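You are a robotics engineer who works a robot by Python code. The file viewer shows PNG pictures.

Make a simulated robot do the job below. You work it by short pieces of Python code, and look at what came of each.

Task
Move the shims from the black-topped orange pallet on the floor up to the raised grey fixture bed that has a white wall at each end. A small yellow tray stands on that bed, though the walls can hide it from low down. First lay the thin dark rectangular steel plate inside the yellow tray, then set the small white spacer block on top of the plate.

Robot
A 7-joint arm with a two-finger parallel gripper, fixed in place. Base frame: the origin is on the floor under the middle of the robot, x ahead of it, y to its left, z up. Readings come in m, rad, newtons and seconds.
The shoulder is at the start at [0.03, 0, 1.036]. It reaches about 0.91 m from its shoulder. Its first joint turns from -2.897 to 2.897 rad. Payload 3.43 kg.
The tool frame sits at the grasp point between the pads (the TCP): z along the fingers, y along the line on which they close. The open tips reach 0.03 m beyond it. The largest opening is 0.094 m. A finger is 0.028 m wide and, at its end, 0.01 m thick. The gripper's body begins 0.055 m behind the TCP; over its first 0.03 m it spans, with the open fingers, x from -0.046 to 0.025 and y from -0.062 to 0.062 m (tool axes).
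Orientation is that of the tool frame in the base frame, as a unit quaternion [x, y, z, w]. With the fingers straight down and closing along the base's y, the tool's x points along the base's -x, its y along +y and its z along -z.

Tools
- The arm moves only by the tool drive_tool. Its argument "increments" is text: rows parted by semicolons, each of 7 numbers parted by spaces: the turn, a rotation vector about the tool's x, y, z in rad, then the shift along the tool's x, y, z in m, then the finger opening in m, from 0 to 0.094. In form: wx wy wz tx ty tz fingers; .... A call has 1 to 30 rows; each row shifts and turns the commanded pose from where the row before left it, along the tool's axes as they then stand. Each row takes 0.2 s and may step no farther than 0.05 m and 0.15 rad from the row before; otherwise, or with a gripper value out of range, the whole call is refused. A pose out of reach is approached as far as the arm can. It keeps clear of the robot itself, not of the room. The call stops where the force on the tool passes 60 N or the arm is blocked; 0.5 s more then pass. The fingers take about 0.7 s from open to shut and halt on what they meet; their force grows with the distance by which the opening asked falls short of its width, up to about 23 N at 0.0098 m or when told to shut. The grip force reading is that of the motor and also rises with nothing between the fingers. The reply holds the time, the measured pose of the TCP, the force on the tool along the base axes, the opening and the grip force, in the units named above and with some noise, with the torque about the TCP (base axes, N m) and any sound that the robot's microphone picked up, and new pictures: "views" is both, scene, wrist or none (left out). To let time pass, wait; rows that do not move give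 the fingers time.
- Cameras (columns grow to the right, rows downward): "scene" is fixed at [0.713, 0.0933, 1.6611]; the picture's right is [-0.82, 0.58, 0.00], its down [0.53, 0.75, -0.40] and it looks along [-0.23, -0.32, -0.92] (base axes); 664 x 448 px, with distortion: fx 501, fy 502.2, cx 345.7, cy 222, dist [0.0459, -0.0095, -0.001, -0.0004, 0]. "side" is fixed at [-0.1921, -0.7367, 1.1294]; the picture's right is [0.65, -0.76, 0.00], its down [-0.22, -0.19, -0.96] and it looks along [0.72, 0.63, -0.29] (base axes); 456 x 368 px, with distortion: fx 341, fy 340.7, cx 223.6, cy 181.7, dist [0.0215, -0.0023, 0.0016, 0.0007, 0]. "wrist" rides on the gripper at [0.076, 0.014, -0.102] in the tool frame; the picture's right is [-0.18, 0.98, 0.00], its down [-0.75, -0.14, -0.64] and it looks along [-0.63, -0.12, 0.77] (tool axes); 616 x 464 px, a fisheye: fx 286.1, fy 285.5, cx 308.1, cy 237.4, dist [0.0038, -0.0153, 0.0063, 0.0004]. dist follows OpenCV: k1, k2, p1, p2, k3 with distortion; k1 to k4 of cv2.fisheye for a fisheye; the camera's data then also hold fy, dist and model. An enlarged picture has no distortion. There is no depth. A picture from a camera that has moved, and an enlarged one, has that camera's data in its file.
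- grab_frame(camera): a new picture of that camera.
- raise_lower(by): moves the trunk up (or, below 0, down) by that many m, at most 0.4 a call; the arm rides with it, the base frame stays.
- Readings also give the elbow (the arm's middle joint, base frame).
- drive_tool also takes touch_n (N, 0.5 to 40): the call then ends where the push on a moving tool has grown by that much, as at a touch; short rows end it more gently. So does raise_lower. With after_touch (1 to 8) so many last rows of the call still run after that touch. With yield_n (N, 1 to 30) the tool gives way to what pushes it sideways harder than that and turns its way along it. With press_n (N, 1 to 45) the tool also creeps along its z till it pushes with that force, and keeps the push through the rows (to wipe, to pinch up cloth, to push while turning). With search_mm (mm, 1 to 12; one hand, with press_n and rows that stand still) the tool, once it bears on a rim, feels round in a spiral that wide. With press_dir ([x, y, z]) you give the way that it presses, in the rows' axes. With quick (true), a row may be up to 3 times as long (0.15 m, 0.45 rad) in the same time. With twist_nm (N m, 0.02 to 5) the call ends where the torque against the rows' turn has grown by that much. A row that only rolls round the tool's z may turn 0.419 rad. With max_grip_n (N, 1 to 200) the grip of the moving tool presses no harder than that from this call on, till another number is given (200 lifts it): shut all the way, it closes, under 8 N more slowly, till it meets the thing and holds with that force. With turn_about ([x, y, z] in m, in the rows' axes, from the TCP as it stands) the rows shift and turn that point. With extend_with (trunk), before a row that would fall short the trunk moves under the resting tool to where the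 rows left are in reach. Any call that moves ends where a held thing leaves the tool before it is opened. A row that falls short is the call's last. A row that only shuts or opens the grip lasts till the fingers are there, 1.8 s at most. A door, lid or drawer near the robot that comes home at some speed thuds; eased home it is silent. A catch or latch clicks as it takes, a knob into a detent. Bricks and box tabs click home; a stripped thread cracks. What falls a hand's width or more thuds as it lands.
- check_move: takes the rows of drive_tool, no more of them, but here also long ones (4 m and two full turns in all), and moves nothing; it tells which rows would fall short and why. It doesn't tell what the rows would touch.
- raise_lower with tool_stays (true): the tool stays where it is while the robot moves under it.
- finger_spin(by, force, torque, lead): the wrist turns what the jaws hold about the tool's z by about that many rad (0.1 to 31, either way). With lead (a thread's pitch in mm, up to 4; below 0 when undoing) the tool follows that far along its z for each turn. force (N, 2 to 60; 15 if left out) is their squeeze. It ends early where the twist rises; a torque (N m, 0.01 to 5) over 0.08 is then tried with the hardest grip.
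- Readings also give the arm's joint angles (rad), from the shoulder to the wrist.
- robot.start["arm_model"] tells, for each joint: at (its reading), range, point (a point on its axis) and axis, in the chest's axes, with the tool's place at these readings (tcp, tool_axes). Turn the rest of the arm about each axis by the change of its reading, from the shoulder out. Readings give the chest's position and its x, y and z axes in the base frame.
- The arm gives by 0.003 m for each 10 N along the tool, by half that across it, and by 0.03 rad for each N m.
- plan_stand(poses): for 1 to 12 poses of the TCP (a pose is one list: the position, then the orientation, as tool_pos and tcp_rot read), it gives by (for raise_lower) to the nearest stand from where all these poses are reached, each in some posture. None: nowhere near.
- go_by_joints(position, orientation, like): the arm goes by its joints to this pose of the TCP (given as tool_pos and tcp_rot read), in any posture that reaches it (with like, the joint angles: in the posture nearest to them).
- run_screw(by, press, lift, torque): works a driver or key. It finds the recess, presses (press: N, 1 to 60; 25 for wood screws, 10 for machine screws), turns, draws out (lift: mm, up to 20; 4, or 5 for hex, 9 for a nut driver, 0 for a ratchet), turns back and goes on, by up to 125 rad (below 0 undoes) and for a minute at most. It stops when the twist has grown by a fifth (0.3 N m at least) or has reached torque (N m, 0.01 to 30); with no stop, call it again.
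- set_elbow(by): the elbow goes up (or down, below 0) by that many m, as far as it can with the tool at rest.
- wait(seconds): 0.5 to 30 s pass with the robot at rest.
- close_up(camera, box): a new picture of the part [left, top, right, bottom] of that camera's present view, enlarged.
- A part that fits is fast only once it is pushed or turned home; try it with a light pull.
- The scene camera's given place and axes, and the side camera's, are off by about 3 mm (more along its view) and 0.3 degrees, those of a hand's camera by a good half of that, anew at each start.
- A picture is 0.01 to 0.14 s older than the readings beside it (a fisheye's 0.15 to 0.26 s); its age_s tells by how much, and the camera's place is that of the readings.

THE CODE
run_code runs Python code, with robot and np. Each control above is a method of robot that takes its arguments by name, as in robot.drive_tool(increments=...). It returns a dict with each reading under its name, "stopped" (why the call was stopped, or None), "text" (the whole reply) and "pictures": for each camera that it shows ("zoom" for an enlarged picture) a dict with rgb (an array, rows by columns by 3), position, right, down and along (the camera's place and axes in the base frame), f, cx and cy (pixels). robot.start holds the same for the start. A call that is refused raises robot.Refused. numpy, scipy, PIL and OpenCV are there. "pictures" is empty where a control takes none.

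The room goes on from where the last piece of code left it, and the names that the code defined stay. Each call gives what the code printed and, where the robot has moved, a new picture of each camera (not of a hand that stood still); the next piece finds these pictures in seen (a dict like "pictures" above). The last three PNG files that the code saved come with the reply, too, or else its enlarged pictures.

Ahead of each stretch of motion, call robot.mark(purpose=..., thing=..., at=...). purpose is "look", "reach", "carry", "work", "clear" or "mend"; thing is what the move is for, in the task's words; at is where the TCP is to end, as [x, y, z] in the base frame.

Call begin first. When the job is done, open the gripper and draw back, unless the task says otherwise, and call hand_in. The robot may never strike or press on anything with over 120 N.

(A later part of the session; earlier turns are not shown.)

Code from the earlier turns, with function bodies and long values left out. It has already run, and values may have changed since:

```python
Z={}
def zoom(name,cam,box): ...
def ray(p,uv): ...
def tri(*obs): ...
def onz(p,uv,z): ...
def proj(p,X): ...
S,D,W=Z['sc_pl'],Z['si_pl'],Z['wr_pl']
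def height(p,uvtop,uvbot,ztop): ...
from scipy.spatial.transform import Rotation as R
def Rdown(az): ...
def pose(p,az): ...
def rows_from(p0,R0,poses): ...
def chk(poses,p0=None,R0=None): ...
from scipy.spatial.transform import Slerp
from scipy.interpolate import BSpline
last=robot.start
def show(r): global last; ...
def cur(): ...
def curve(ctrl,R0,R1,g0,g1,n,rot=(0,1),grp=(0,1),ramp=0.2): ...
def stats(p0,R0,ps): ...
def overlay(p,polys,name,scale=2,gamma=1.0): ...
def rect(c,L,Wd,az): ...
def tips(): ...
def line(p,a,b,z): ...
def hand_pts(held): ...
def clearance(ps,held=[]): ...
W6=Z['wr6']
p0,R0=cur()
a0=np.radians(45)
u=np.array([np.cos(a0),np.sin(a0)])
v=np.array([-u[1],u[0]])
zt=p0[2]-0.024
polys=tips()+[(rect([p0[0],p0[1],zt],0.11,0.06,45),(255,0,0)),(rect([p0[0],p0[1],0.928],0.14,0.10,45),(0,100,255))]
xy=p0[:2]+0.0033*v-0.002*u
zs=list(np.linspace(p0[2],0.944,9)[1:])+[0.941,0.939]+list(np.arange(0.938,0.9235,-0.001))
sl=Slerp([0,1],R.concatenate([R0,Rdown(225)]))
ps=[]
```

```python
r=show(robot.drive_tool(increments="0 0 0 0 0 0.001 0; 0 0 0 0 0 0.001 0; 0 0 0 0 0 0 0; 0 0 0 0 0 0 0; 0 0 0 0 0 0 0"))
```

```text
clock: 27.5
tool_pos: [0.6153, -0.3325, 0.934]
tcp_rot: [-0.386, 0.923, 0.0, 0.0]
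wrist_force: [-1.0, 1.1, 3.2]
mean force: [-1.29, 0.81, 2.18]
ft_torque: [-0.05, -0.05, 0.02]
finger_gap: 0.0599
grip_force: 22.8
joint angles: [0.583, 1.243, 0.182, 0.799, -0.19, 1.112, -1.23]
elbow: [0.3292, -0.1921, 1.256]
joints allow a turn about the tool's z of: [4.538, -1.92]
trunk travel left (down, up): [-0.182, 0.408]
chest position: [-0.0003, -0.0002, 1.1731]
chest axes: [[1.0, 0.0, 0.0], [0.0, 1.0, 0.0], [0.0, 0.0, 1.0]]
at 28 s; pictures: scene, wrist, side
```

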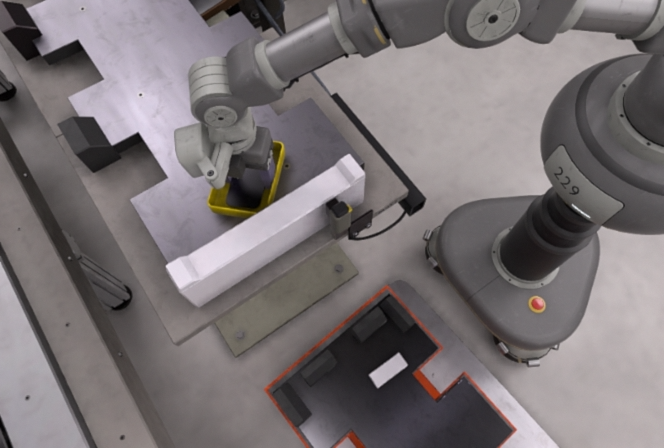

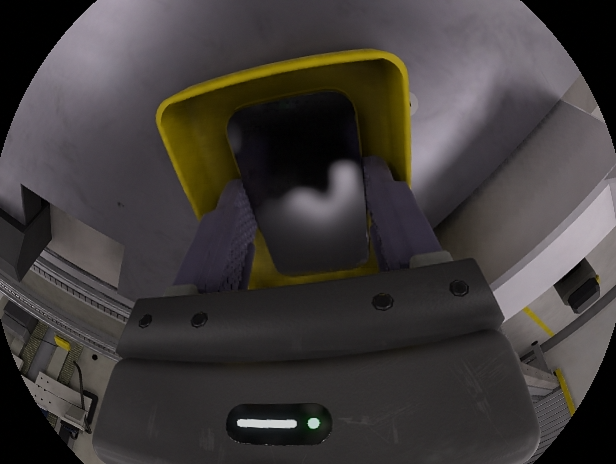

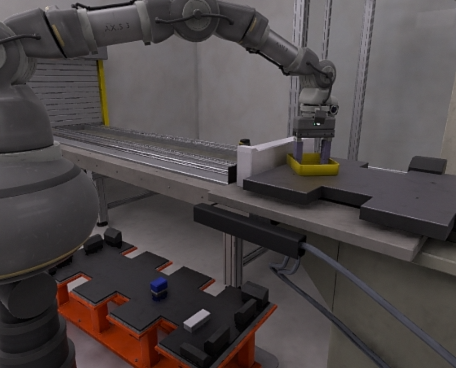

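```python
plate_tcp=cur()[0].copy()
robot.mark(purpose="clear",thing="thin dark rectangular steel plate",at=[0.615,-0.3325,0.934])
r=show(robot.drive_tool(increments="0 0 0 0 0 0 0.066; 0 0 0 0 0 -0.001 0.066"))
p0,R0=cur()
lift=[(p0+[0,0,dz],R0,0.066) for dz in (0.005,0.017,0.036)]
pa=lift[-1][0]
def curve2(ctrl,R0,R1,g0,g1,n,rot=(0,1),grp=(0,1),v0=0.55,ramp=0.2):
    ctrl=np.array(ctrl,float);k=min(3,len(ctrl)-1);m=len(ctrl)
    kn=np.r_[[0]*k,np.linspace(0,1,m-k+1),[1]*k]
    P=BSpline(kn,ctrl,k)(np.linspace(0,1,2000));s=np.r_[0,np.cumsum(np.linalg.norm(np.diff(P,axis=0),axis=1))]
    t=(np.arange(n)+0.5)/n;vv=np.minimum(np.sin(np.minimum(1,(1-t)/ramp)*np.pi/2),np.minimum(1,v0+(1-v0)*t/ramp));f=np.cumsum(vv)/vv.sum()
    sl=Slerp([0,1],R.concatenate([R0,R1]))
    sm=lambda x,a:(lambda w:w*w*(3-2*w))(np.clip((x-a[0])/(a[1]-a[0]),0,1))
    return [(np.array([np.interp(fi*s[-1],s,P[:,j]) for j in range(3)]),sl(sm(fi,rot)),g0+(g1-g0)*sm(fi,grp)) for fi in f]
ps=lift+curve2([pa,[pa[0],pa[1]-0.002,1.065],[0.58,-0.17,1.07],[0.54,0.01,1.065],[0.531,0.04,0.93],[0.531,0.025,0.72],[0.531,0.025,0.557]],R0,Rdown(180.2),0.066,0.066,22,rot=(0.1,0.85))
print(stats(p0,R0,ps),clearance(ps[3:]));print(np.array([p[0] for p in ps]))
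c=chk(ps,p0,R0)
zoom('wr8','wrist',[160,30,460,330])
zoom('sc8','scene',[355,340,425,402])
```

```text
clock: 29.4
tool_pos: [0.6156, -0.3325, 0.9339]
tcp_rot: [-0.386, 0.923, 0.001, 0.0]
wrist_force: [0.2, 0.8, 0.8]
ft_torque: [-0.03, -0.02, 0.03]
finger_gap: 0.0657
grip_force: 0.0
joint angles: [0.583, 1.243, 0.182, 0.798, -0.19, 1.115, -1.232]
elbow: [0.3292, -0.1921, 1.256]
joints allow a turn about the tool's z of: [4.538, -1.92]
trunk travel left (down, up): [-0.182, 0.408]
chest position: [-0.0, -0.0004, 1.1731]
chest axes: [[1.0, 0.0, -0.0003], [0.0, 1.0, 0.0001], [0.0003, -0.0001, 1.0]]
(np.float64(0.04562411019193733), 0.08091656495048297) {'wall': (0.023, 0), 'sensor': (0.044, 12), 'table': (0.04, 21), 'bed': (0.067, 0)}
[[ 0.6156 -0.3325  0.9389]
 [ 0.6156 -0.3325  0.9509]
 [ 0.6156 -0.3325  0.9699]
 [ 0.615  -0.3304  0.9972]
 [ 0.6124 -0.3188  1.0267]
 [ 0.6065 -0.292   1.0507]
 [ 0.5981 -0.2536  1.0632]
 [ 0.5884 -0.2093  1.0674]
 [ 0.5786 -0.1647  1.068 ]
 [ 0.5688 -0.1201  1.0672]
 [ 0.559  -0.0758  1.0634]
 [ 0.5492 -0.0327  1.0525]
 [ 0.5408  0.0032  1.0265]
 [ 0.5359  0.0223  0.9857]
 [ 0.5336  0.0294  0.9408]
 [ 0.5324  0.0313  0.8952]
 [ 0.5318  0.0311  0.8496]
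 [ 0.5314  0.0299  0.804 ]
 [ 0.5312  0.0285  0.7584]
 [ 0.5311  0.0272  0.7128]
 [ 0.531   0.0261  0.6672]
 [ 0.531   0.0254  0.6239]
 [ 0.531   0.0251  0.5884]
 [ 0.531   0.025   0.5651]
 [ 0.531   0.025   0.557 ]]
every row is in reach
--
wr8 (616, 616, 3) {'position': array([ 0.5531, -0.3779,  1.0356]), 'right': array([-0.5705,  0.8213,  0.0009]), 'down': array([0.6303, 0.4371, 0.6416]), 'along': array([ 0.5266,  0.3666, -0.767 ]), 'f': 418.6, 'cx': 302.8, 'cy': 443.7, 'age_s': 0.21}
sc8 (447, 664, 3) {'position': array([0.713 , 0.0933, 1.6611]), 'right': array([-0.818 ,  0.5753,  0.    ]), 'down': array([ 0.5284,  0.7513, -0.3954]), 'along': array([-0.2275, -0.3235, -0.9185]), 'f': 3651.8, 'cx': 9.8, 'cy': -855.9, 'age_s': 0.024}
at 29 s; pictures: scene, wrist, side, wr8.png, sc8.png
```

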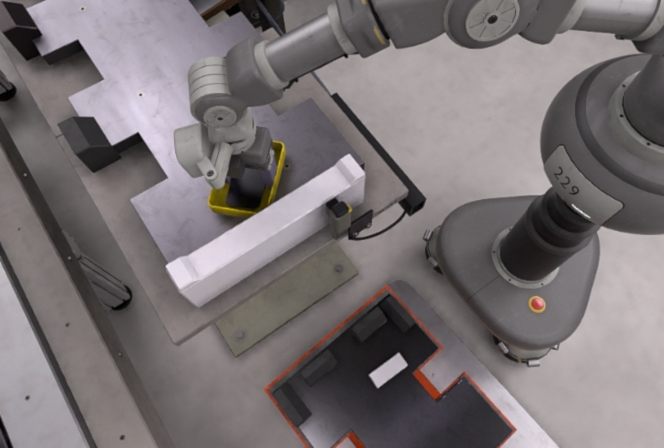

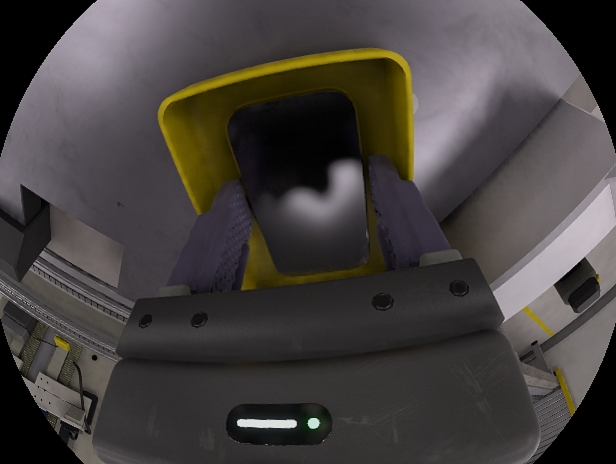

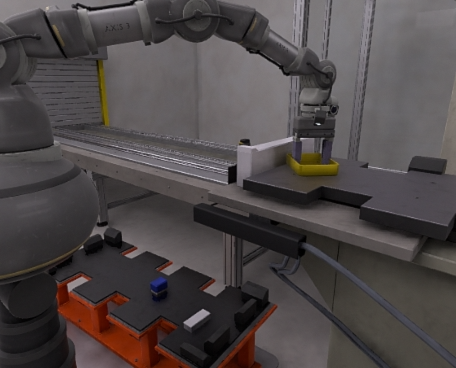

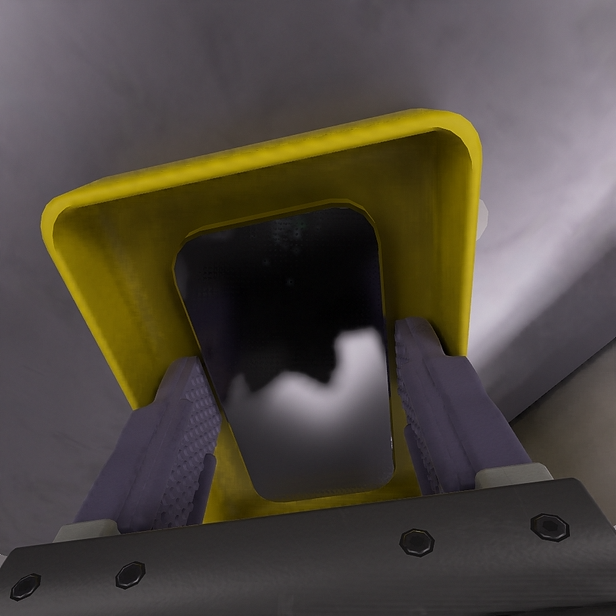

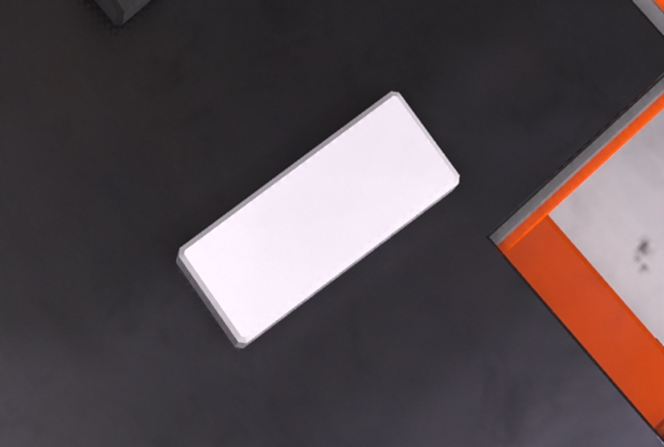

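```python
zoom('si8','side',[282,135,342,180])
zoom('sc9','scene',[190,120,310,230])
for nm,p,segs in [('before',Z['wr7'],[((39,240),(135,420)),((475,160),(462,365))]),('after',Z['wr8'],[((42,240),(132,407)),((482,155),(468,355))])]:
  for a,b in segs:
    A,d,M=line(p,a,b,0.932);print(nm,round(np.degrees(np.arctan2(d[1],d[0]))%90,2),'u %.4f v %.4f'%((M-p0[:2])@u,(M-p0[:2])@v))
```

```text
si8 (373, 456, 3) {'position': array([-0.1921, -0.7367,  1.1294]), 'right': array([ 0.6549, -0.7557,  0.    ]), 'down': array([-0.2168, -0.1879, -0.958 ]), 'along': array([ 0.724 ,  0.6273, -0.2869]), 'f': 2605.1, 'cx': -445.6, 'cy': 371.0, 'age_s': 0.037}
sc9 (447, 664, 3) {'position': array([0.713 , 0.0933, 1.6611]), 'right': array([-0.818 ,  0.5753,  0.    ]), 'down': array([ 0.5284,  0.7513, -0.3954]), 'along': array([-0.2275, -0.3235, -0.9185]), 'f': 2046.3, 'cx': 721.2, 'cy': 414.2, 'age_s': 0.024}
before 44.49 u -0.0358 v -0.0520
before 45.42 u -0.0356 v 0.0457
after 45.09 u -0.0379 v -0.0512
after 45.54 u -0.0372 v 0.0468
at 29 s; pictures: si8.png, sc9.png
```

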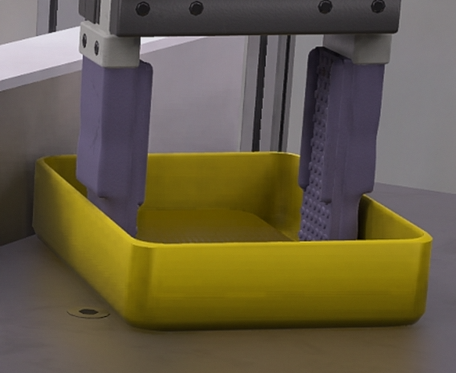

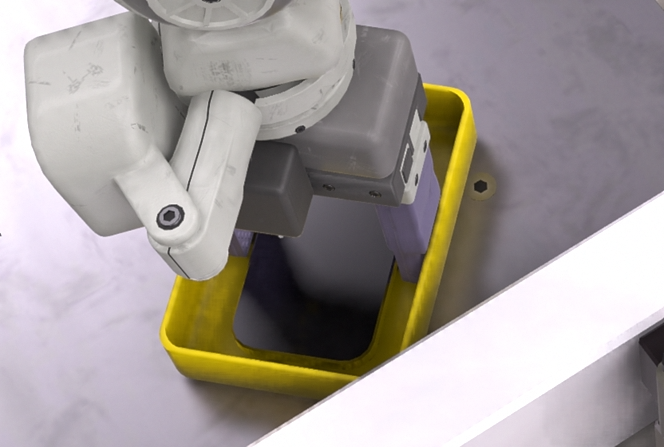

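```python
robot.mark(purpose="reach",thing="small white spacer block",at=[0.531,0.025,0.317])
r=show(robot.drive_tool(increments=rows_from(p0,R0,ps)))
if not r['stopped'] and np.linalg.norm(cur()[0]-ps[-1][0])<0.012:
    r=show(robot.raise_lower(by=float(r['trunk travel left (down, up)'][0])))
zoom('wr9','wrist',[215,60,395,240])
zoom('sc10','scene',[190,120,310,230])
```

```text
clock: 35.5
tool_pos: [0.5338, 0.0255, 0.5542]
tcp_rot: [0.0, 1.0, 0.0, 0.001]
wrist_force: [0.1, 0.0, -0.6]
ft_torque: [-0.02, 0.01, 0.01]
finger_gap: 0.0657
grip_force: 0.1
joint angles: [-0.052, 1.782, 0.0, 0.993, -0.003, 0.367, 0.054]
elbow: [0.3774, 0.0186, 1.061]
joints allow a turn about the tool's z of: [3.491, -3.665]
trunk travel left (down, up): [-0.182, 0.408]
chest position: [0.0001, -0.0002, 1.1731]
chest axes: [[1.0, 0.0, -0.0003], [0.0, 1.0, 0.0], [0.0003, 0.0, 1.0]]
clock: 38.3
tool_pos: [0.5337, 0.0257, 0.3728]
tcp_rot: [0.001, 1.0, 0.0, 0.001]
wrist_force: [0.3, -0.1, 0.9]
ft_torque: [0.0, 0.01, 0.0]
finger_gap: 0.0657
grip_force: 0.0
joint angles: [-0.054, 1.78, -0.003, 0.991, 0.01, 0.367, 0.045]
elbow: [0.3766, 0.0214, 0.8783]
trunk travel left (down, up): [0.0, 0.59]
chest position: [-0.0007, 0.0007, 0.9906]
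chest axes: [[1.0, 0.0, -0.0003], [0.0, 1.0, 0.0], [0.0003, 0.0, 1.0]]
wr9 (616, 616, 3) {'position': array([0.4565, 0.0402, 0.4751]), 'right': array([ 0.1868,  0.9824, -0.0008]), 'down': array([ 0.7517, -0.1424,  0.6439]), 'along': array([ 0.6325, -0.1209, -0.7651]), 'f': 811.8, 'cx': 319.1, 'cy': 608.0, 'age_s': 0.229}
sc10 (447, 664, 3) {'position': array([0.713 , 0.0933, 1.6611]), 'right': array([-0.818 ,  0.5753,  0.    ]), 'down': array([ 0.5284,  0.7513, -0.3954]), 'along': array([-0.2275, -0.3235, -0.9185]), 'f': 2046.3, 'cx': 721.2, 'cy': 414.2, 'age_s': 0.042}
at 39 s; pictures: scene, wrist, side, wr9.png, sc10.png
```

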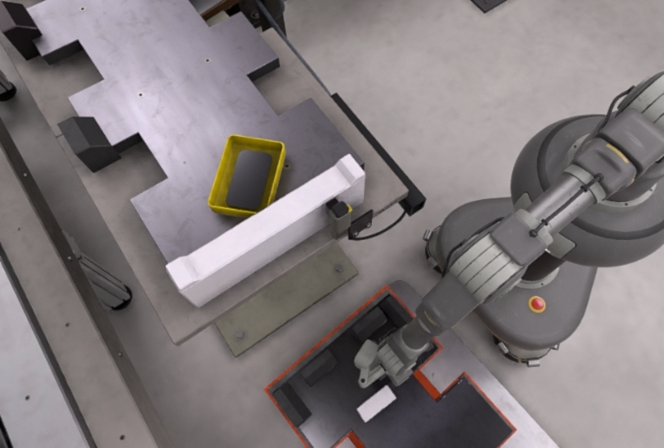

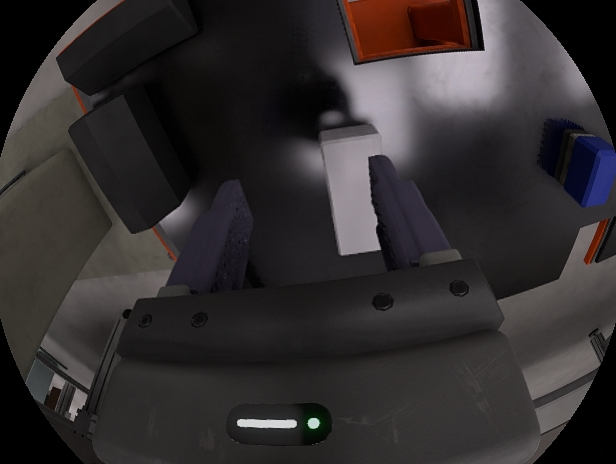

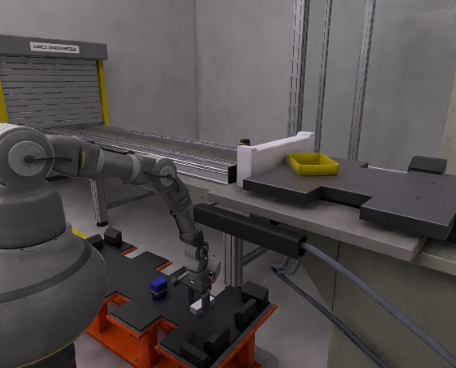

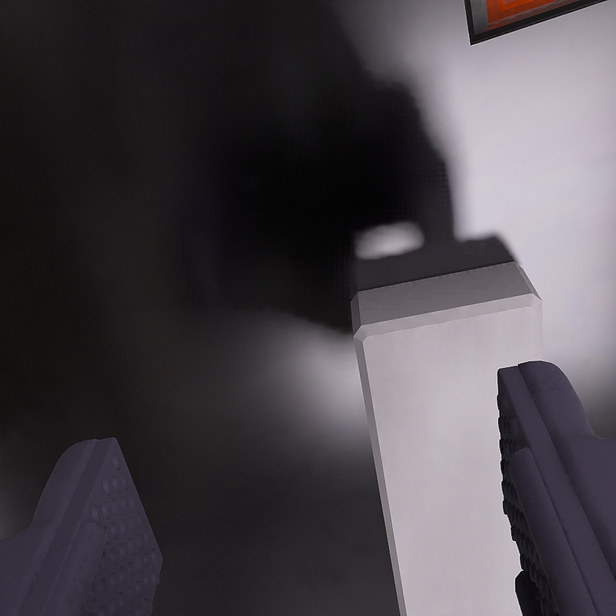

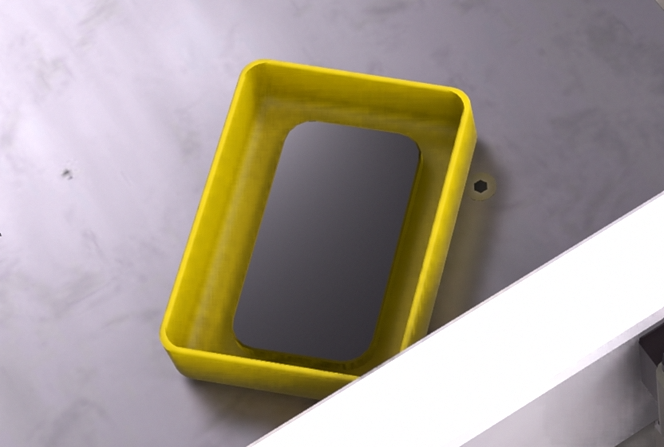

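```python
zoom('wr10','wrist',[275,110,435,270])
zoom('sc11','scene',[342,372,412,434])
zoom('si10','side',[172,282,232,332])
```

```text
wr10 (616, 616, 3) {'position': array([0.4565, 0.0402, 0.4751]), 'right': array([ 0.1868,  0.9824, -0.0008]), 'down': array([ 0.7517, -0.1424,  0.6439]), 'along': array([ 0.6325, -0.1209, -0.7651]), 'f': 963.7, 'cx': 120.6, 'cy': 497.5, 'age_s': 0.229}
sc11 (447, 664, 3) {'position': array([0.713 , 0.0933, 1.6611]), 'right': array([-0.818 ,  0.5753,  0.    ]), 'down': array([ 0.5284,  0.7513, -0.3954]), 'along': array([-0.2275, -0.3235, -0.9185]), 'f': 3666.4, 'cx': 103.6, 'cy': -1090.8, 'age_s': 0.042}
si10 (373, 456, 3) {'position': array([-0.1921, -0.7367,  1.1294]), 'right': array([ 0.6549, -0.7557,  0.    ]), 'down': array([-0.2168, -0.1879, -0.958 ]), 'along': array([ 0.724 ,  0.6273, -0.2869]), 'f': 2568.5, 'cx': 390.3, 'cy': -753.7, 'age_s': 0.023}
at 39 s; pictures: wr10.png, sc11.png, si10.png
```

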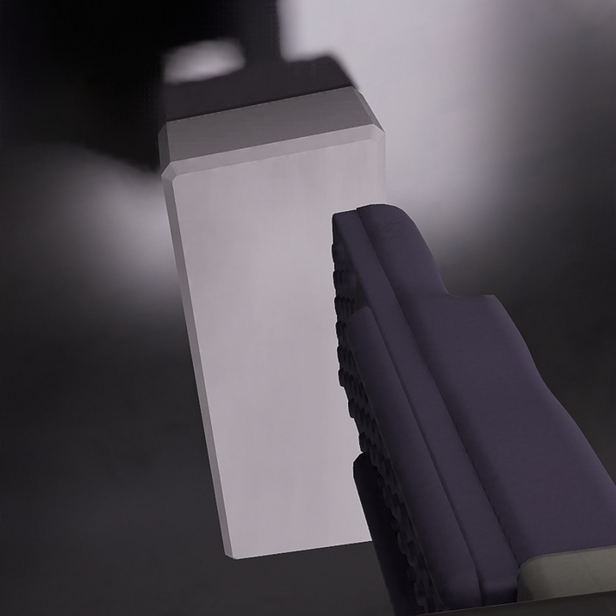

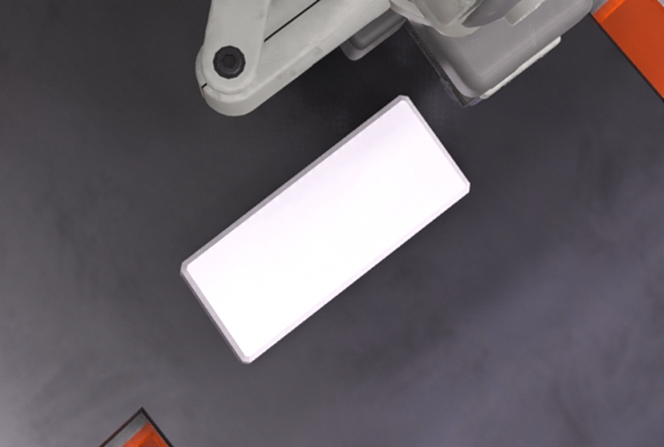

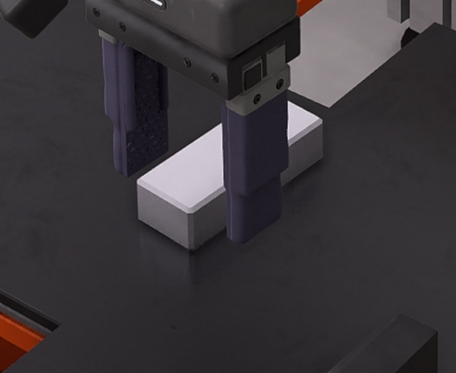

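```python
W10=Z['wr10'];S11=Z['sc11']
P=np.array([onz(W10,c,0.304) for c in [(174,177),(376,138),(233,557)]]);print(P,(P[1]+P[2])/2,np.degrees(np.arctan2(*(P[2]-P[0])[[1,0]])))
Q=np.array([onz(S11,c,0.304) for c in [(403,98),(469,187),(186,267),(248,359)]]);print(Q.mean(0),np.degrees(np.arctan2(*(Q[2]+Q[3]-Q[0]-Q[1])[[1,0]])))
Q0=np.array([onz(S,c,0.304) for c in [(395,94),(459,180),(183,254),(242,343)]]);print(Q0.mean(0),np.degrees(np.arctan2(*(Q0[2]+Q0[3]-Q0[0]-Q0[1])[[1,0]])))
bc=(P[1]+P[2])/2
p0,R0=cur()
c=chk([([bc[0],bc[1],z],Rdown(182),0.066) for z in (0.37,0.36,0.35,0.34,0.33,0.325,0.32,0.316)],p0,R0)
print(np.hypot(np.hypot(bc[0]-0.03,bc[1]),0.99-0.205-0.318))
```

```text
[[0.5251 0.0369 0.304 ]
 [0.5248 0.073  0.304 ]
 [0.6218 0.0366 0.304 ]] [0.5733 0.0548 0.304 ] -0.13396707021762758
[0.601  0.0698 0.304 ] 0.6821916922896455
[0.5269 0.0227 0.304 ] 0.26645927510096323
would fall short: row 4, 5, 6, 7 (row 4: joint 2 at its end (1 is at the shoulder); short by 0.005 m and 0.0 rad; no clear posture reaches the last pose from here; with extend_with the robot looks for a place from which the rows are in reach)
--
0.7185174693246739
at 39 s; pictures: scene, wrist, side
```

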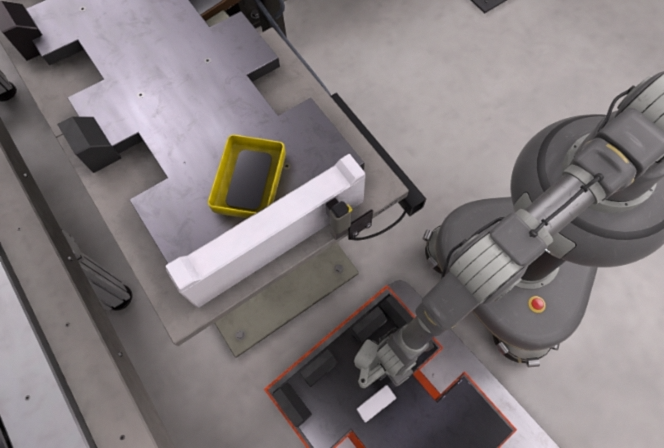

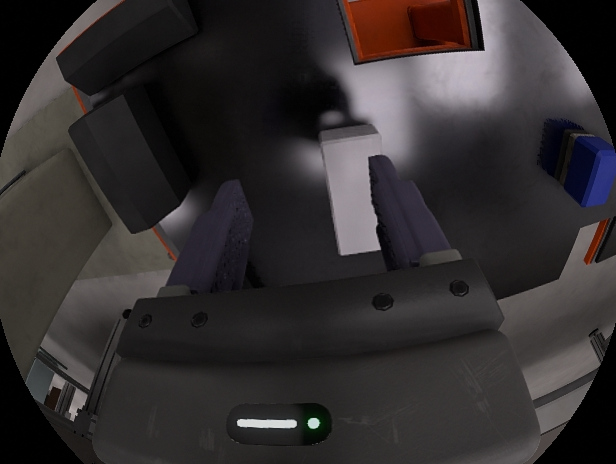

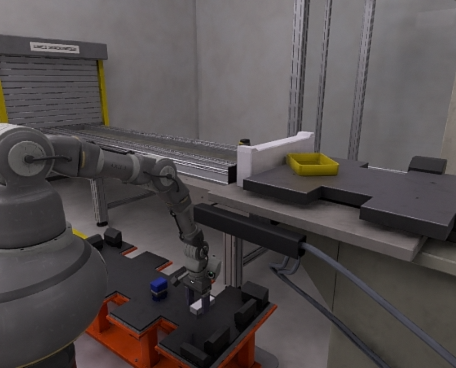

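```python
r=show(robot.wait(seconds=1.0))
zoom('wr11','wrist',[285,120,445,280])
zoom('sc12','scene',[332,372,412,446])
zoom('si11','side',[172,277,232,327])
```

```text
clock: 39.5
tool_pos: [0.5337, 0.0256, 0.3725]
tcp_rot: [0.0, 1.0, 0.0, 0.001]
wrist_force: [0.3, 0.1, -0.2]
mean force: [0.07, -0.25, 0.04]
ft_torque: [-0.02, -0.05, -0.02]
finger_gap: 0.0657
grip_force: 0.0
joint angles: [-0.054, 1.782, -0.005, 0.99, 0.012, 0.368, 0.045]
elbow: [0.3777, 0.0191, 0.8756]
trunk travel left (down, up): [0.0, 0.59]
chest position: [-0.0007, 0.0007, 0.9905]
chest axes: [[1.0, 0.0, -0.0003], [0.0, 1.0, 0.0], [0.0003, 0.0, 1.0]]
wr11 (616, 616, 3) {'position': array([0.4565, 0.0401, 0.4749]), 'right': array([ 0.1863,  0.9825, -0.001 ]), 'down': array([ 0.7517, -0.1419,  0.6439]), 'along': array([ 0.6325, -0.1207, -0.765 ]), 'f': 962.3, 'cx': 82.3, 'cy': 458.6, 'age_s': 0.228}
sc12 (447, 664, 3) {'position': array([0.713 , 0.0933, 1.6611]), 'right': array([-0.818 ,  0.5753,  0.    ]), 'down': array([ 0.5284,  0.7513, -0.3954]), 'along': array([-0.2275, -0.3235, -0.9185]), 'f': 3078.6, 'cx': 170.8, 'cy': -916.0, 'age_s': 0.041}
si11 (373, 456, 3) {'position': array([-0.1921, -0.7367,  1.1294]), 'right': array([ 0.6549, -0.7557,  0.    ]), 'down': array([-0.2168, -0.1879, -0.958 ]), 'along': array([ 0.724 ,  0.6273, -0.2869]), 'f': 2568.5, 'cx': 390.3, 'cy': -716.4, 'age_s': 0.022}
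at 40 s; pictures: scene, wrist, side, wr11.png, sc12.png, si11.png
```

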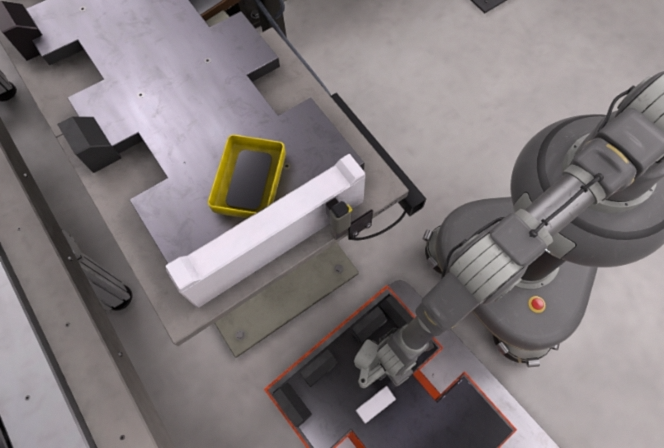

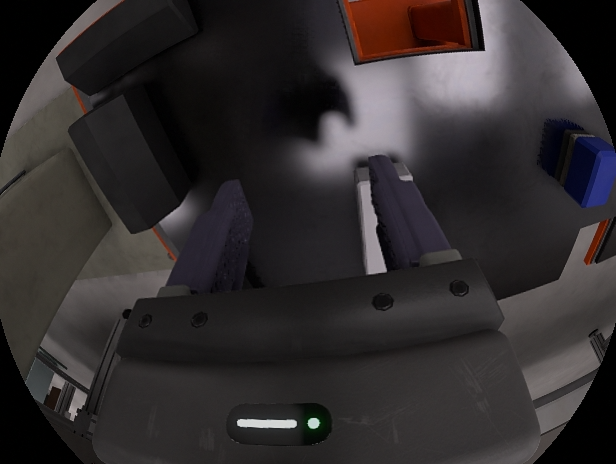

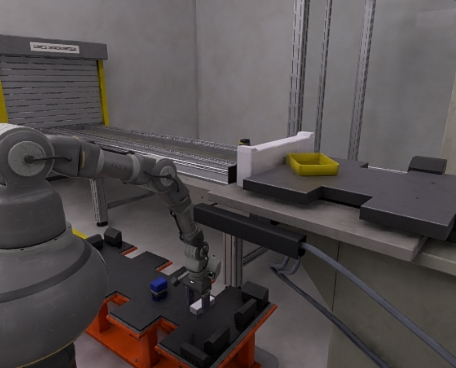

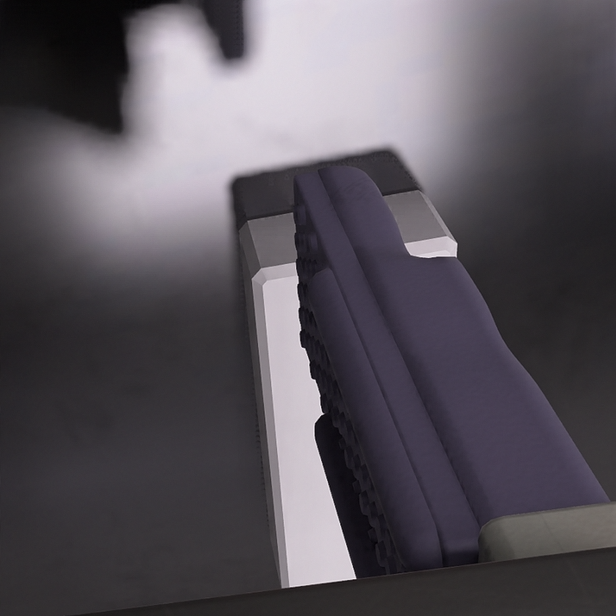

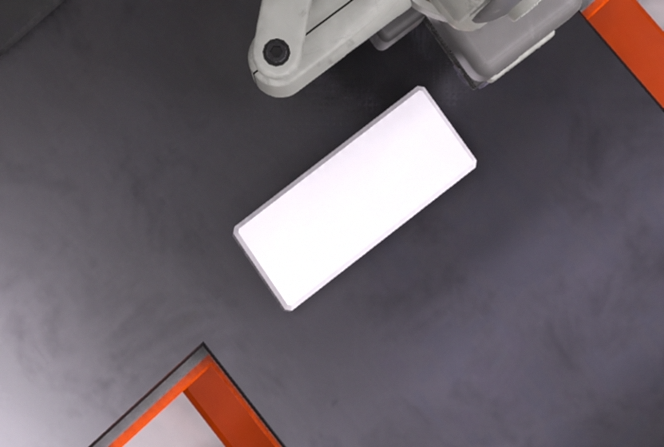

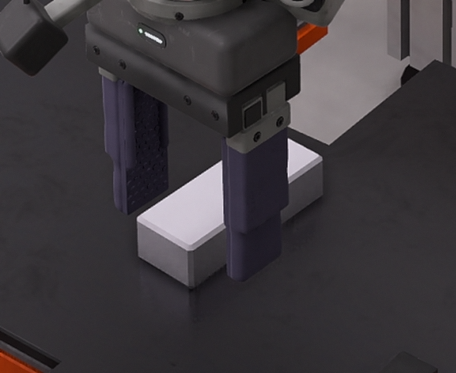

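```python
W11=Z['wr11'];S12=Z['sc12']
P=np.array([onz(W11,c,0.304) for c in [(264,283),(449,251),(289,585)]]);print(P,np.degrees(np.arctan2(*(P[2]-P[0])[[1,0]])))
Q=np.array([onz(S12,c,0.304) for c in [(421,88),(476,163),(238,230),(290,307)]]);print(Q.mean(0)-Q0.mean(0)+[0.531,0.025,0.304],np.degrees(np.arctan2(*(Q[2]+Q[3]-Q[0]-Q[1])[[1,0]])))
am=robot.start['arm_model']
def fk(q,chest):
    Rr=np.eye(3);t=np.zeros(3)
    for i in range(7):
        ax=np.array(am['axis'][i]);ax/=np.linalg.norm(ax);pt=np.array(am['point'][i])
        Ri=R.from_rotvec(ax*(q[i]-am['at'][i])).as_matrix();t=t+Rr@(pt-Ri@pt);Rr=Rr@Ri
    return Rr@np.array(am['tcp'])+t+np.array(chest),R.from_matrix(Rr@np.array(am['tool_axes']).T)
print(fk(last['joint angles'],last['chest position'])[0],last['tool_pos'])
print(fk([0.073,1.939,0.248,0.789,-0.539,0.461,-1.239],[0,0,0.9901])[0],[0.5318,0.0252,0.3337])
def Rtilt(az,th): return Rdown(az)*R.from_rotvec([0,-np.radians(th),0])
print(Rtilt(180,20).apply([0,0,1]))
from scipy.optimize import minimize
ch=last['chest position']
def lowest(x,y,th):
    Rg=Rtilt(180.5,th)
    def tip(q):
        p,Rr=fk(q,ch);return p+Rr.apply([0,0,0.03]),Rr
    def con(q):
        p,Rr=tip(q);return np.r_[p[:2]-[x,y],(Rg.inv()*Rr).as_rotvec()]
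    s=minimize(lambda q:tip(q)[0][2]+1e-4*q[4]**2,[-0.13,2.0,0,0.6,0,0.2,0.1],bounds=am['range'],constraints={'type':'eq','fun':con},method='SLSQP',options={'ftol':1e-9,'maxiter':200})
    return tip(s.x)[0][2],s.x
for x in (0.572,0.585,0.605):
    for th in (10,14,18,22,26):
        z,q=lowest(x,0.073,th);print(x,th,round(z,4),q)
```

```text
[[0.5592 0.0577 0.304 ]
 [0.5588 0.0938 0.304 ]
 [0.6502 0.0581 0.304 ]] 0.27770485078949775
[0.607  0.0735 0.304 ] 0.548778661905788
[0.5334 0.0265 0.3731] [0.5337, 0.0256, 0.3725]
[0.5315 0.025  0.334 ] [0.5318, 0.0252, 0.3337]
[ 0.342  -0.     -0.9397]
0.572 10 0.2852 [-0.1426  2.0595 -0.0016  0.5483 -0.0616  0.3617  0.1905]
0.572 14 0.2774 [-0.1472  2.0595 -0.0022  0.6059 -0.1355  0.2365  0.2678]
0.572 18 0.2721 [-0.1533  2.0595 -0.0054  0.6605 -0.3522  0.1182  0.4914]
0.572 22 0.2698 [-0.2139  2.0595 -0.1167  0.7171  0.0491 -0.008   0.2304]
0.572 26 0.2686 [-0.1621  2.0595 -0.0027  0.7609  0.4753 -0.1433 -0.3309]
0.585 10 0.2954 [-0.139   2.0595 -0.0018  0.4997 -0.0529  0.4101  0.178 ]
0.585 14 0.2864 [-0.1434  2.0595 -0.0021  0.5595 -0.1107  0.2824  0.2386]
0.585 18 0.2801 [-0.1485  2.0595 -0.0039  0.6157 -0.2544  0.1606  0.3872]
0.585 22 0.2763 [-0.1583  2.0595 -0.0152  0.6687 -0.9305  0.0573  1.0802]
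0.585 26 0.2749 [-0.1583  2.0595 -0.0044  0.7186  0.6344 -0.106  -0.4934]
0.605 10 0.3133 [-0.1339  2.0595 -0.0022  0.4208 -0.0423  0.4888  0.1621]
0.605 14 0.3021 [-0.1378  2.0595 -0.0022  0.4846 -0.0843  0.3566  0.2059]
0.605 18 0.294 [-0.1422  2.0595 -0.003   0.5441 -0.1715  0.2301  0.2963]
0.605 22 0.2887 [-0.1481  2.0595 -0.0074  0.5997 -0.4331  0.1128  0.5658]
0.605 26 0.2859 [-0.1515  2.0595 -0.0041  0.6516  1.2663 -0.0629 -1.1339]
at 40 s; pictures: none, as the robot has not moved
```

```python
p0,R0=cur()
Rg=Rtilt(180.4,18);zt_=Rg.apply([0,0,1])
tipg=np.array([0.592,0.075,0.2905]);g=tipg-0.03*zt_
ps=curve([p0,[0.548,0.06,0.372],g-0.045*zt_+[0,0.001,0],g-0.025*zt_,g],R0,Rg,0.066,0.066,12,rot=(0,0.7),ramp=0.35)
print(g,stats(p0,R0,ps));print(np.array([p[0]+p[1].apply([0,0,0.03]) for p in ps]))
c=chk(ps,p0,R0)
if 'would fall short' not in c['text']:
    robot.mark(purpose="reach",thing="small white spacer block",at=[float(x) for x in g])
    r=show(robot.drive_tool(increments=rows_from(p0,R0,ps)))
    zoom('wr12','wrist',[190,70,430,310])
    zoom('si12','side',[172,277,232,327])
```

```text
[0.5827 0.0749 0.319 ] (np.float64(0.011602102995882399), 0.07372609696725829)
[[0.5346 0.0276 0.3425]
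 [0.5374 0.0333 0.3423]
 [0.5425 0.0417 0.3418]
 [0.5497 0.0515 0.3408]
 [0.5583 0.0609 0.3389]
 [0.5678 0.0685 0.3349]
 [0.5767 0.073  0.3278]
 [0.5825 0.0747 0.3178]
 [0.5864 0.075  0.3073]
 [0.5894 0.075  0.2984]
 [0.5913 0.075  0.2926]
 [0.592  0.075  0.2905]]
every row is in reach
--
clock: 42.3
tool_pos: [0.5834, 0.074, 0.3195]
tcp_rot: [-0.004, 0.988, 0.0, 0.154]
wrist_force: [1.3, -1.1, -0.9]
ft_torque: [0.01, 0.0, 0.01]
finger_gap: 0.0657
grip_force: 0.0
joint angles: [-0.19, 2.023, -0.094, 0.653, 0.072, 0.164, 0.169]
elbow: [0.3357, 0.0563, 0.7991]
joints allow a turn about the tool's z of: [3.491, -4.014]
trunk travel left (down, up): [0.0, 0.59]
chest position: [-0.0007, 0.0007, 0.9905]
chest axes: [[1.0, 0.0, -0.0003], [0.0, 1.0, 0.0], [0.0003, 0.0, 1.0]]
wr12 (616, 616, 3) {'position': array([0.4779, 0.0883, 0.3933]), 'right': array([0.1676, 0.9843, 0.0545]), 'down': array([ 0.5247, -0.1358,  0.8404]), 'along': array([ 0.8346, -0.1123, -0.5392]), 'f': 601.5, 'cx': 302.2, 'cy': 440.2, 'age_s': 0.23}
si12 (373, 456, 3) {'position': array([-0.1921, -0.7367,  1.1294]), 'right': array([ 0.6549, -0.7557,  0.    ]), 'down': array([-0.2168, -0.1879, -0.958 ]), 'along': array([ 0.724 ,  0.6273, -0.2869]), 'f': 2568.5, 'cx': 390.3, 'cy': -716.4, 'age_s': 0.024}
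at 42 s; pictures: scene, wrist, side, wr12.png, si12.png
```

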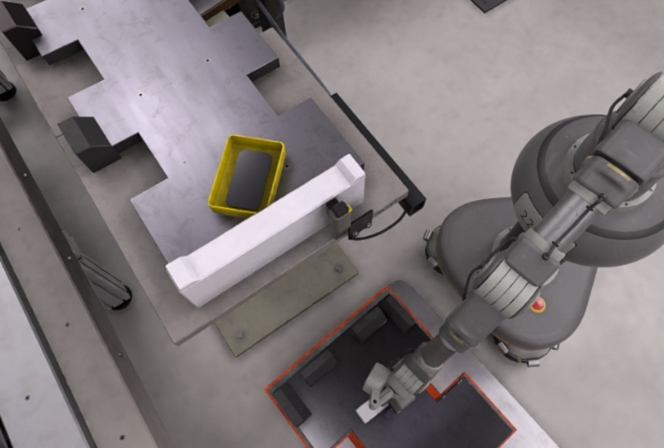

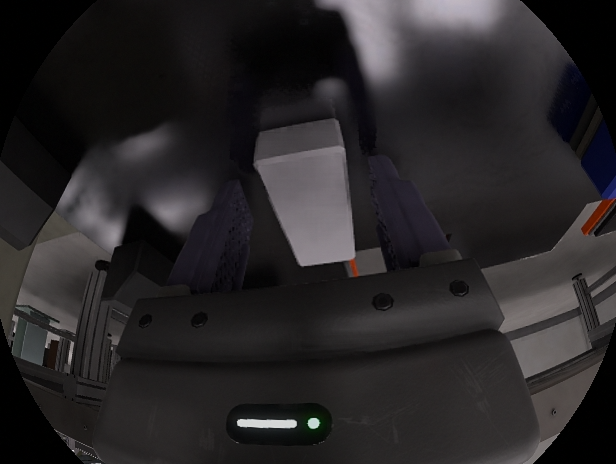

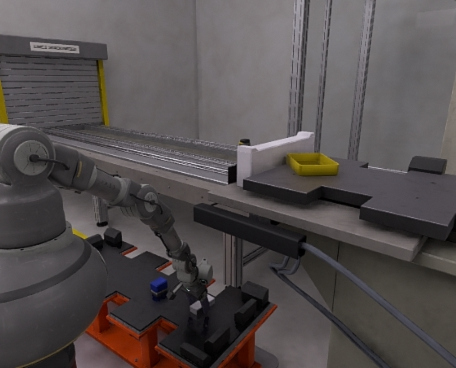

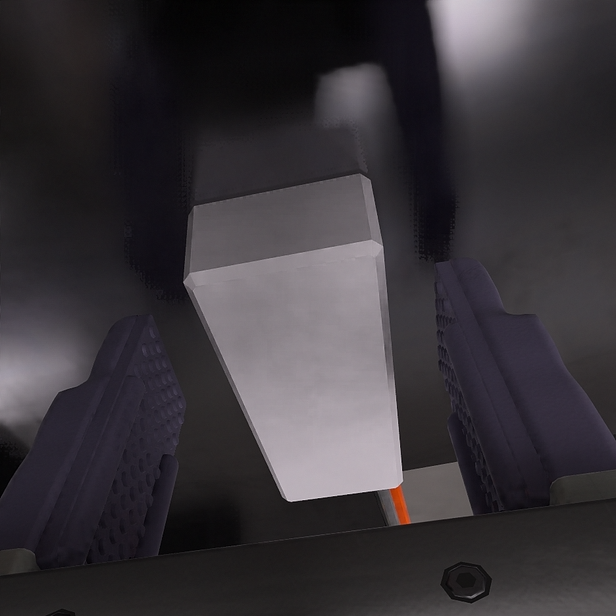

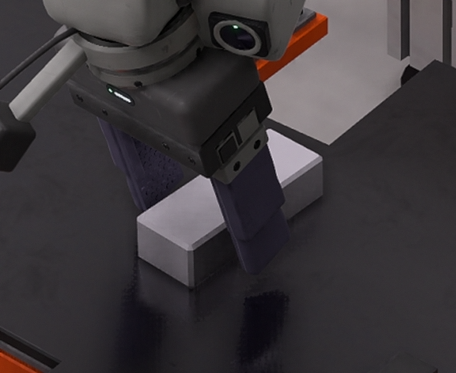

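```python
W12=Z['wr12']
P=np.array([onz(W12,c,0.304) for c in [(195,285),(374,253),(287,500),(397,486)]]);print(P,P.mean(0))
r=show(robot.drive_tool(increments="0 0 0 0 0 0 0"))
pg,Rgr=cur()
zoom('wr13','wrist',[190,70,430,310])
if 0.034<r['finger_gap']<0.044 and r['grip_force']>15:
    robot.mark(purpose="carry",thing="small white spacer block",at=[0.6,-0.348,0.951])
    r=show(robot.raise_lower(by=0.18))
    zoom('wr14','wrist',[190,70,430,310])
    zoom('si14','side',[160,230,240,322])
```

```text
[[0.556  0.0588 0.304 ]
 [0.5556 0.0936 0.304 ]
 [0.6503 0.0589 0.304 ]
 [0.6503 0.0945 0.304 ]] [0.6031 0.0765 0.304 ]
clock: 43.7
tool_pos: [0.5835, 0.0739, 0.3193]
tcp_rot: [-0.005, 0.988, 0.0, 0.153]
wrist_force: [0.6, -0.2, 0.9]
mean force: [-0.05, -0.05, -0.11]
ft_torque: [0.03, 0.02, -0.01]
finger_gap: 0.0394
grip_force: 23.1
joint angles: [-0.19, 2.025, -0.094, 0.651, 0.072, 0.166, 0.168]
elbow: [0.3388, 0.0544, 0.799]
joints allow a turn about the tool's z of: [3.491, -4.014]
trunk travel left (down, up): [0.0, 0.59]
chest position: [-0.0006, 0.0007, 0.9905]
chest axes: [[1.0, 0.0, -0.0004], [0.0, 1.0, -0.0001], [0.0004, 0.0001, 1.0]]
wr13 (616, 616, 3) {'position': array([0.4781, 0.0881, 0.3932]), 'right': array([0.1673, 0.9844, 0.0545]), 'down': array([ 0.5254, -0.1358,  0.8399]), 'along': array([ 0.8342, -0.1119, -0.5399]), 'f': 601.5, 'cx': 302.2, 'cy': 440.2, 'age_s': 0.229}
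clock: 46.8
tool_pos: [0.584, 0.0757, 0.4994]
tcp_rot: [-0.005, 0.988, 0.001, 0.157]
wrist_force: [0.2, 0.0, -3.1]
ft_torque: [-0.02, 0.02, 0.0]
finger_gap: 0.0394
grip_force: 22.6
joint angles: [-0.188, 2.023, -0.087, 0.658, 0.044, 0.15, 0.19]
elbow: [0.3349, 0.0552, 0.9757]
trunk travel left (down, up): [-0.18, 0.41]
chest position: [0.0012, -0.0012, 1.1695]
chest axes: [[1.0, 0.0, -0.0004], [0.0, 1.0, 0.0], [0.0004, 0.0, 1.0]]
wr14 (616, 616, 3) {'position': array([0.4784, 0.0886, 0.5712]), 'right': array([0.1684, 0.9841, 0.0561]), 'down': array([ 0.5166, -0.1367,  0.8452]), 'along': array([ 0.8394, -0.1134, -0.5315]), 'f': 601.5, 'cx': 302.2, 'cy': 440.2, 'age_s': 0.211}
si14 (373, 456, 3) {'position': array([-0.1921, -0.7367,  1.1294]), 'right': array([ 0.6549, -0.7557,  0.    ]), 'down': array([-0.2168, -0.1879, -0.958 ]), 'along': array([ 0.724 ,  0.6273, -0.2869]), 'f': 1389.1, 'cx': 323.8, 'cy': -196.6, 'age_s': 0.038}
at 47 s; pictures: scene, wrist, side, wr13.png, wr14.png, si14.png
```

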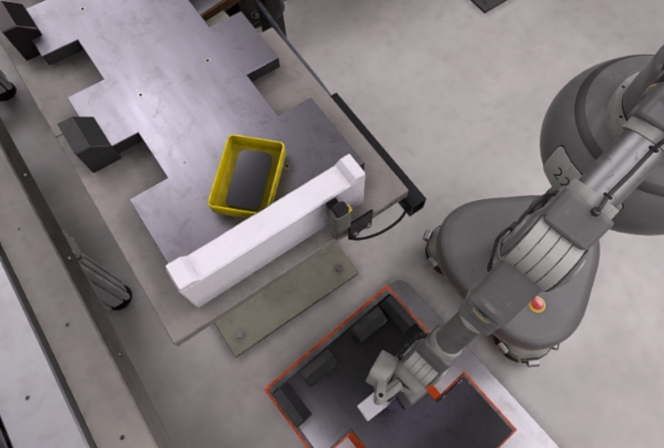

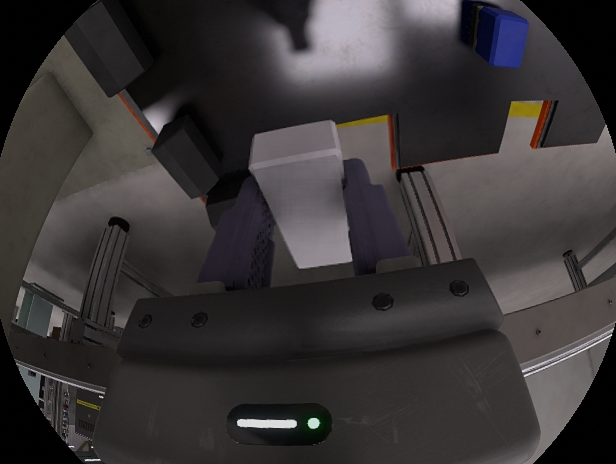

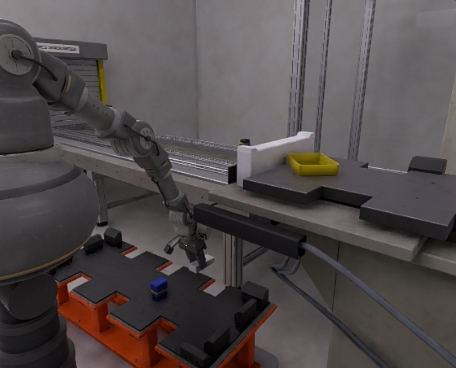

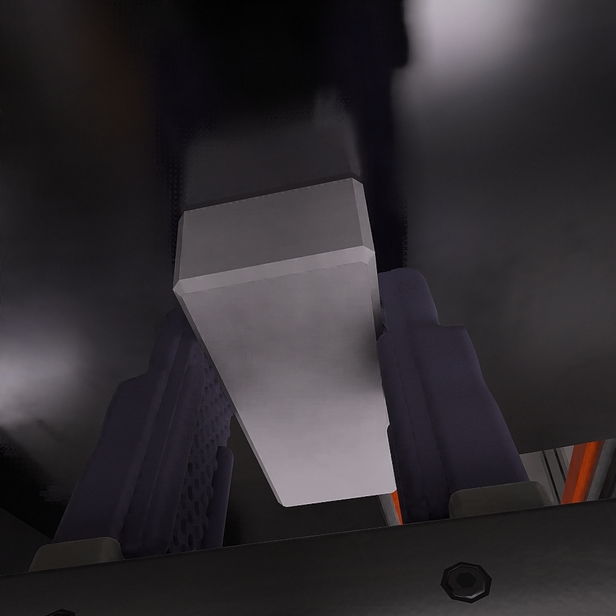

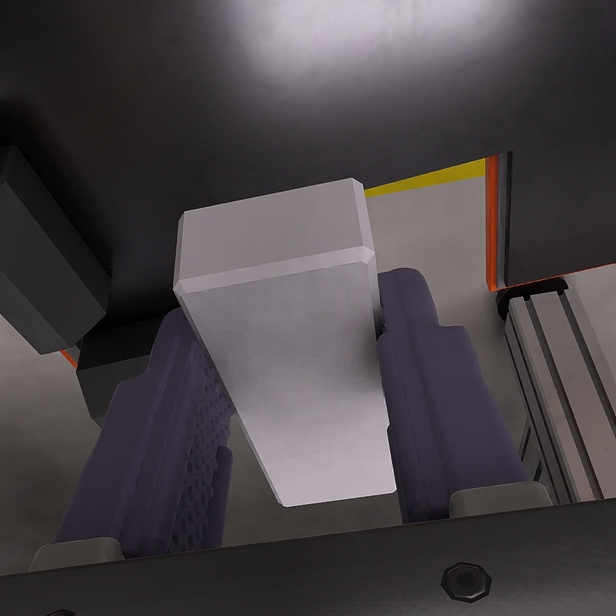

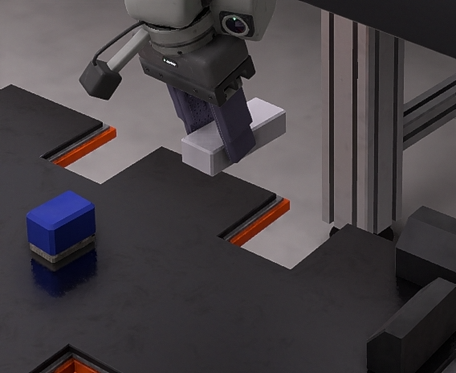

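```python
W13=Z['wr13']
P=np.array([onz(W13,c,0.304) for c in [(183,293),(366,260),(286,506),(393,493)]]);print(P.mean(0)-pg)
print('h',height(W13,(366,260),(354,178),0.304))
azg=np.degrees(np.arctan2(*Rgr.apply([0,1,0])[[1,0]]))-90;print(azg)
Rp=R.from_rotvec([0,0,np.radians(45.3-azg)])*Rgr
pc=plate_tcp[:2]+0.002*u
xy=pc-0.021*u;print(pc,xy)
p0,R0=cur()
ps=curve([p0,[0.575,0.072,0.68],[0.555,0.06,0.92],[0.55,0.02,1.075],[0.575,-0.17,1.08],[xy[0],xy[1]-0.003,1.075],[xy[0],xy[1],0.99]],R0,Rp,0,0,26,rot=(0.2,0.9))
print(stats(p0,R0,ps),clearance(ps,[([-0.065,-0.02,0.005],[0.04,0.02,0.06])]))
c=chk(ps+[([xy[0],xy[1],0.945],Rp,0)],p0,R0)
```

```text
[ 0.0223  0.0007 -0.0153]
h 0.025478365979043238
0.5663311743227837
[ 0.6167 -0.3311] [ 0.6019 -0.3459]
(np.float64(0.043425931869506926), 0.07489471834766755) {'wall': (0.022, 23), 'sensor': (0.033, 17), 'table': (0.056, 25), 'bed': (0.021, 25)}
every row is in reach
--
at 47 s; pictures: scene, wrist, side
```

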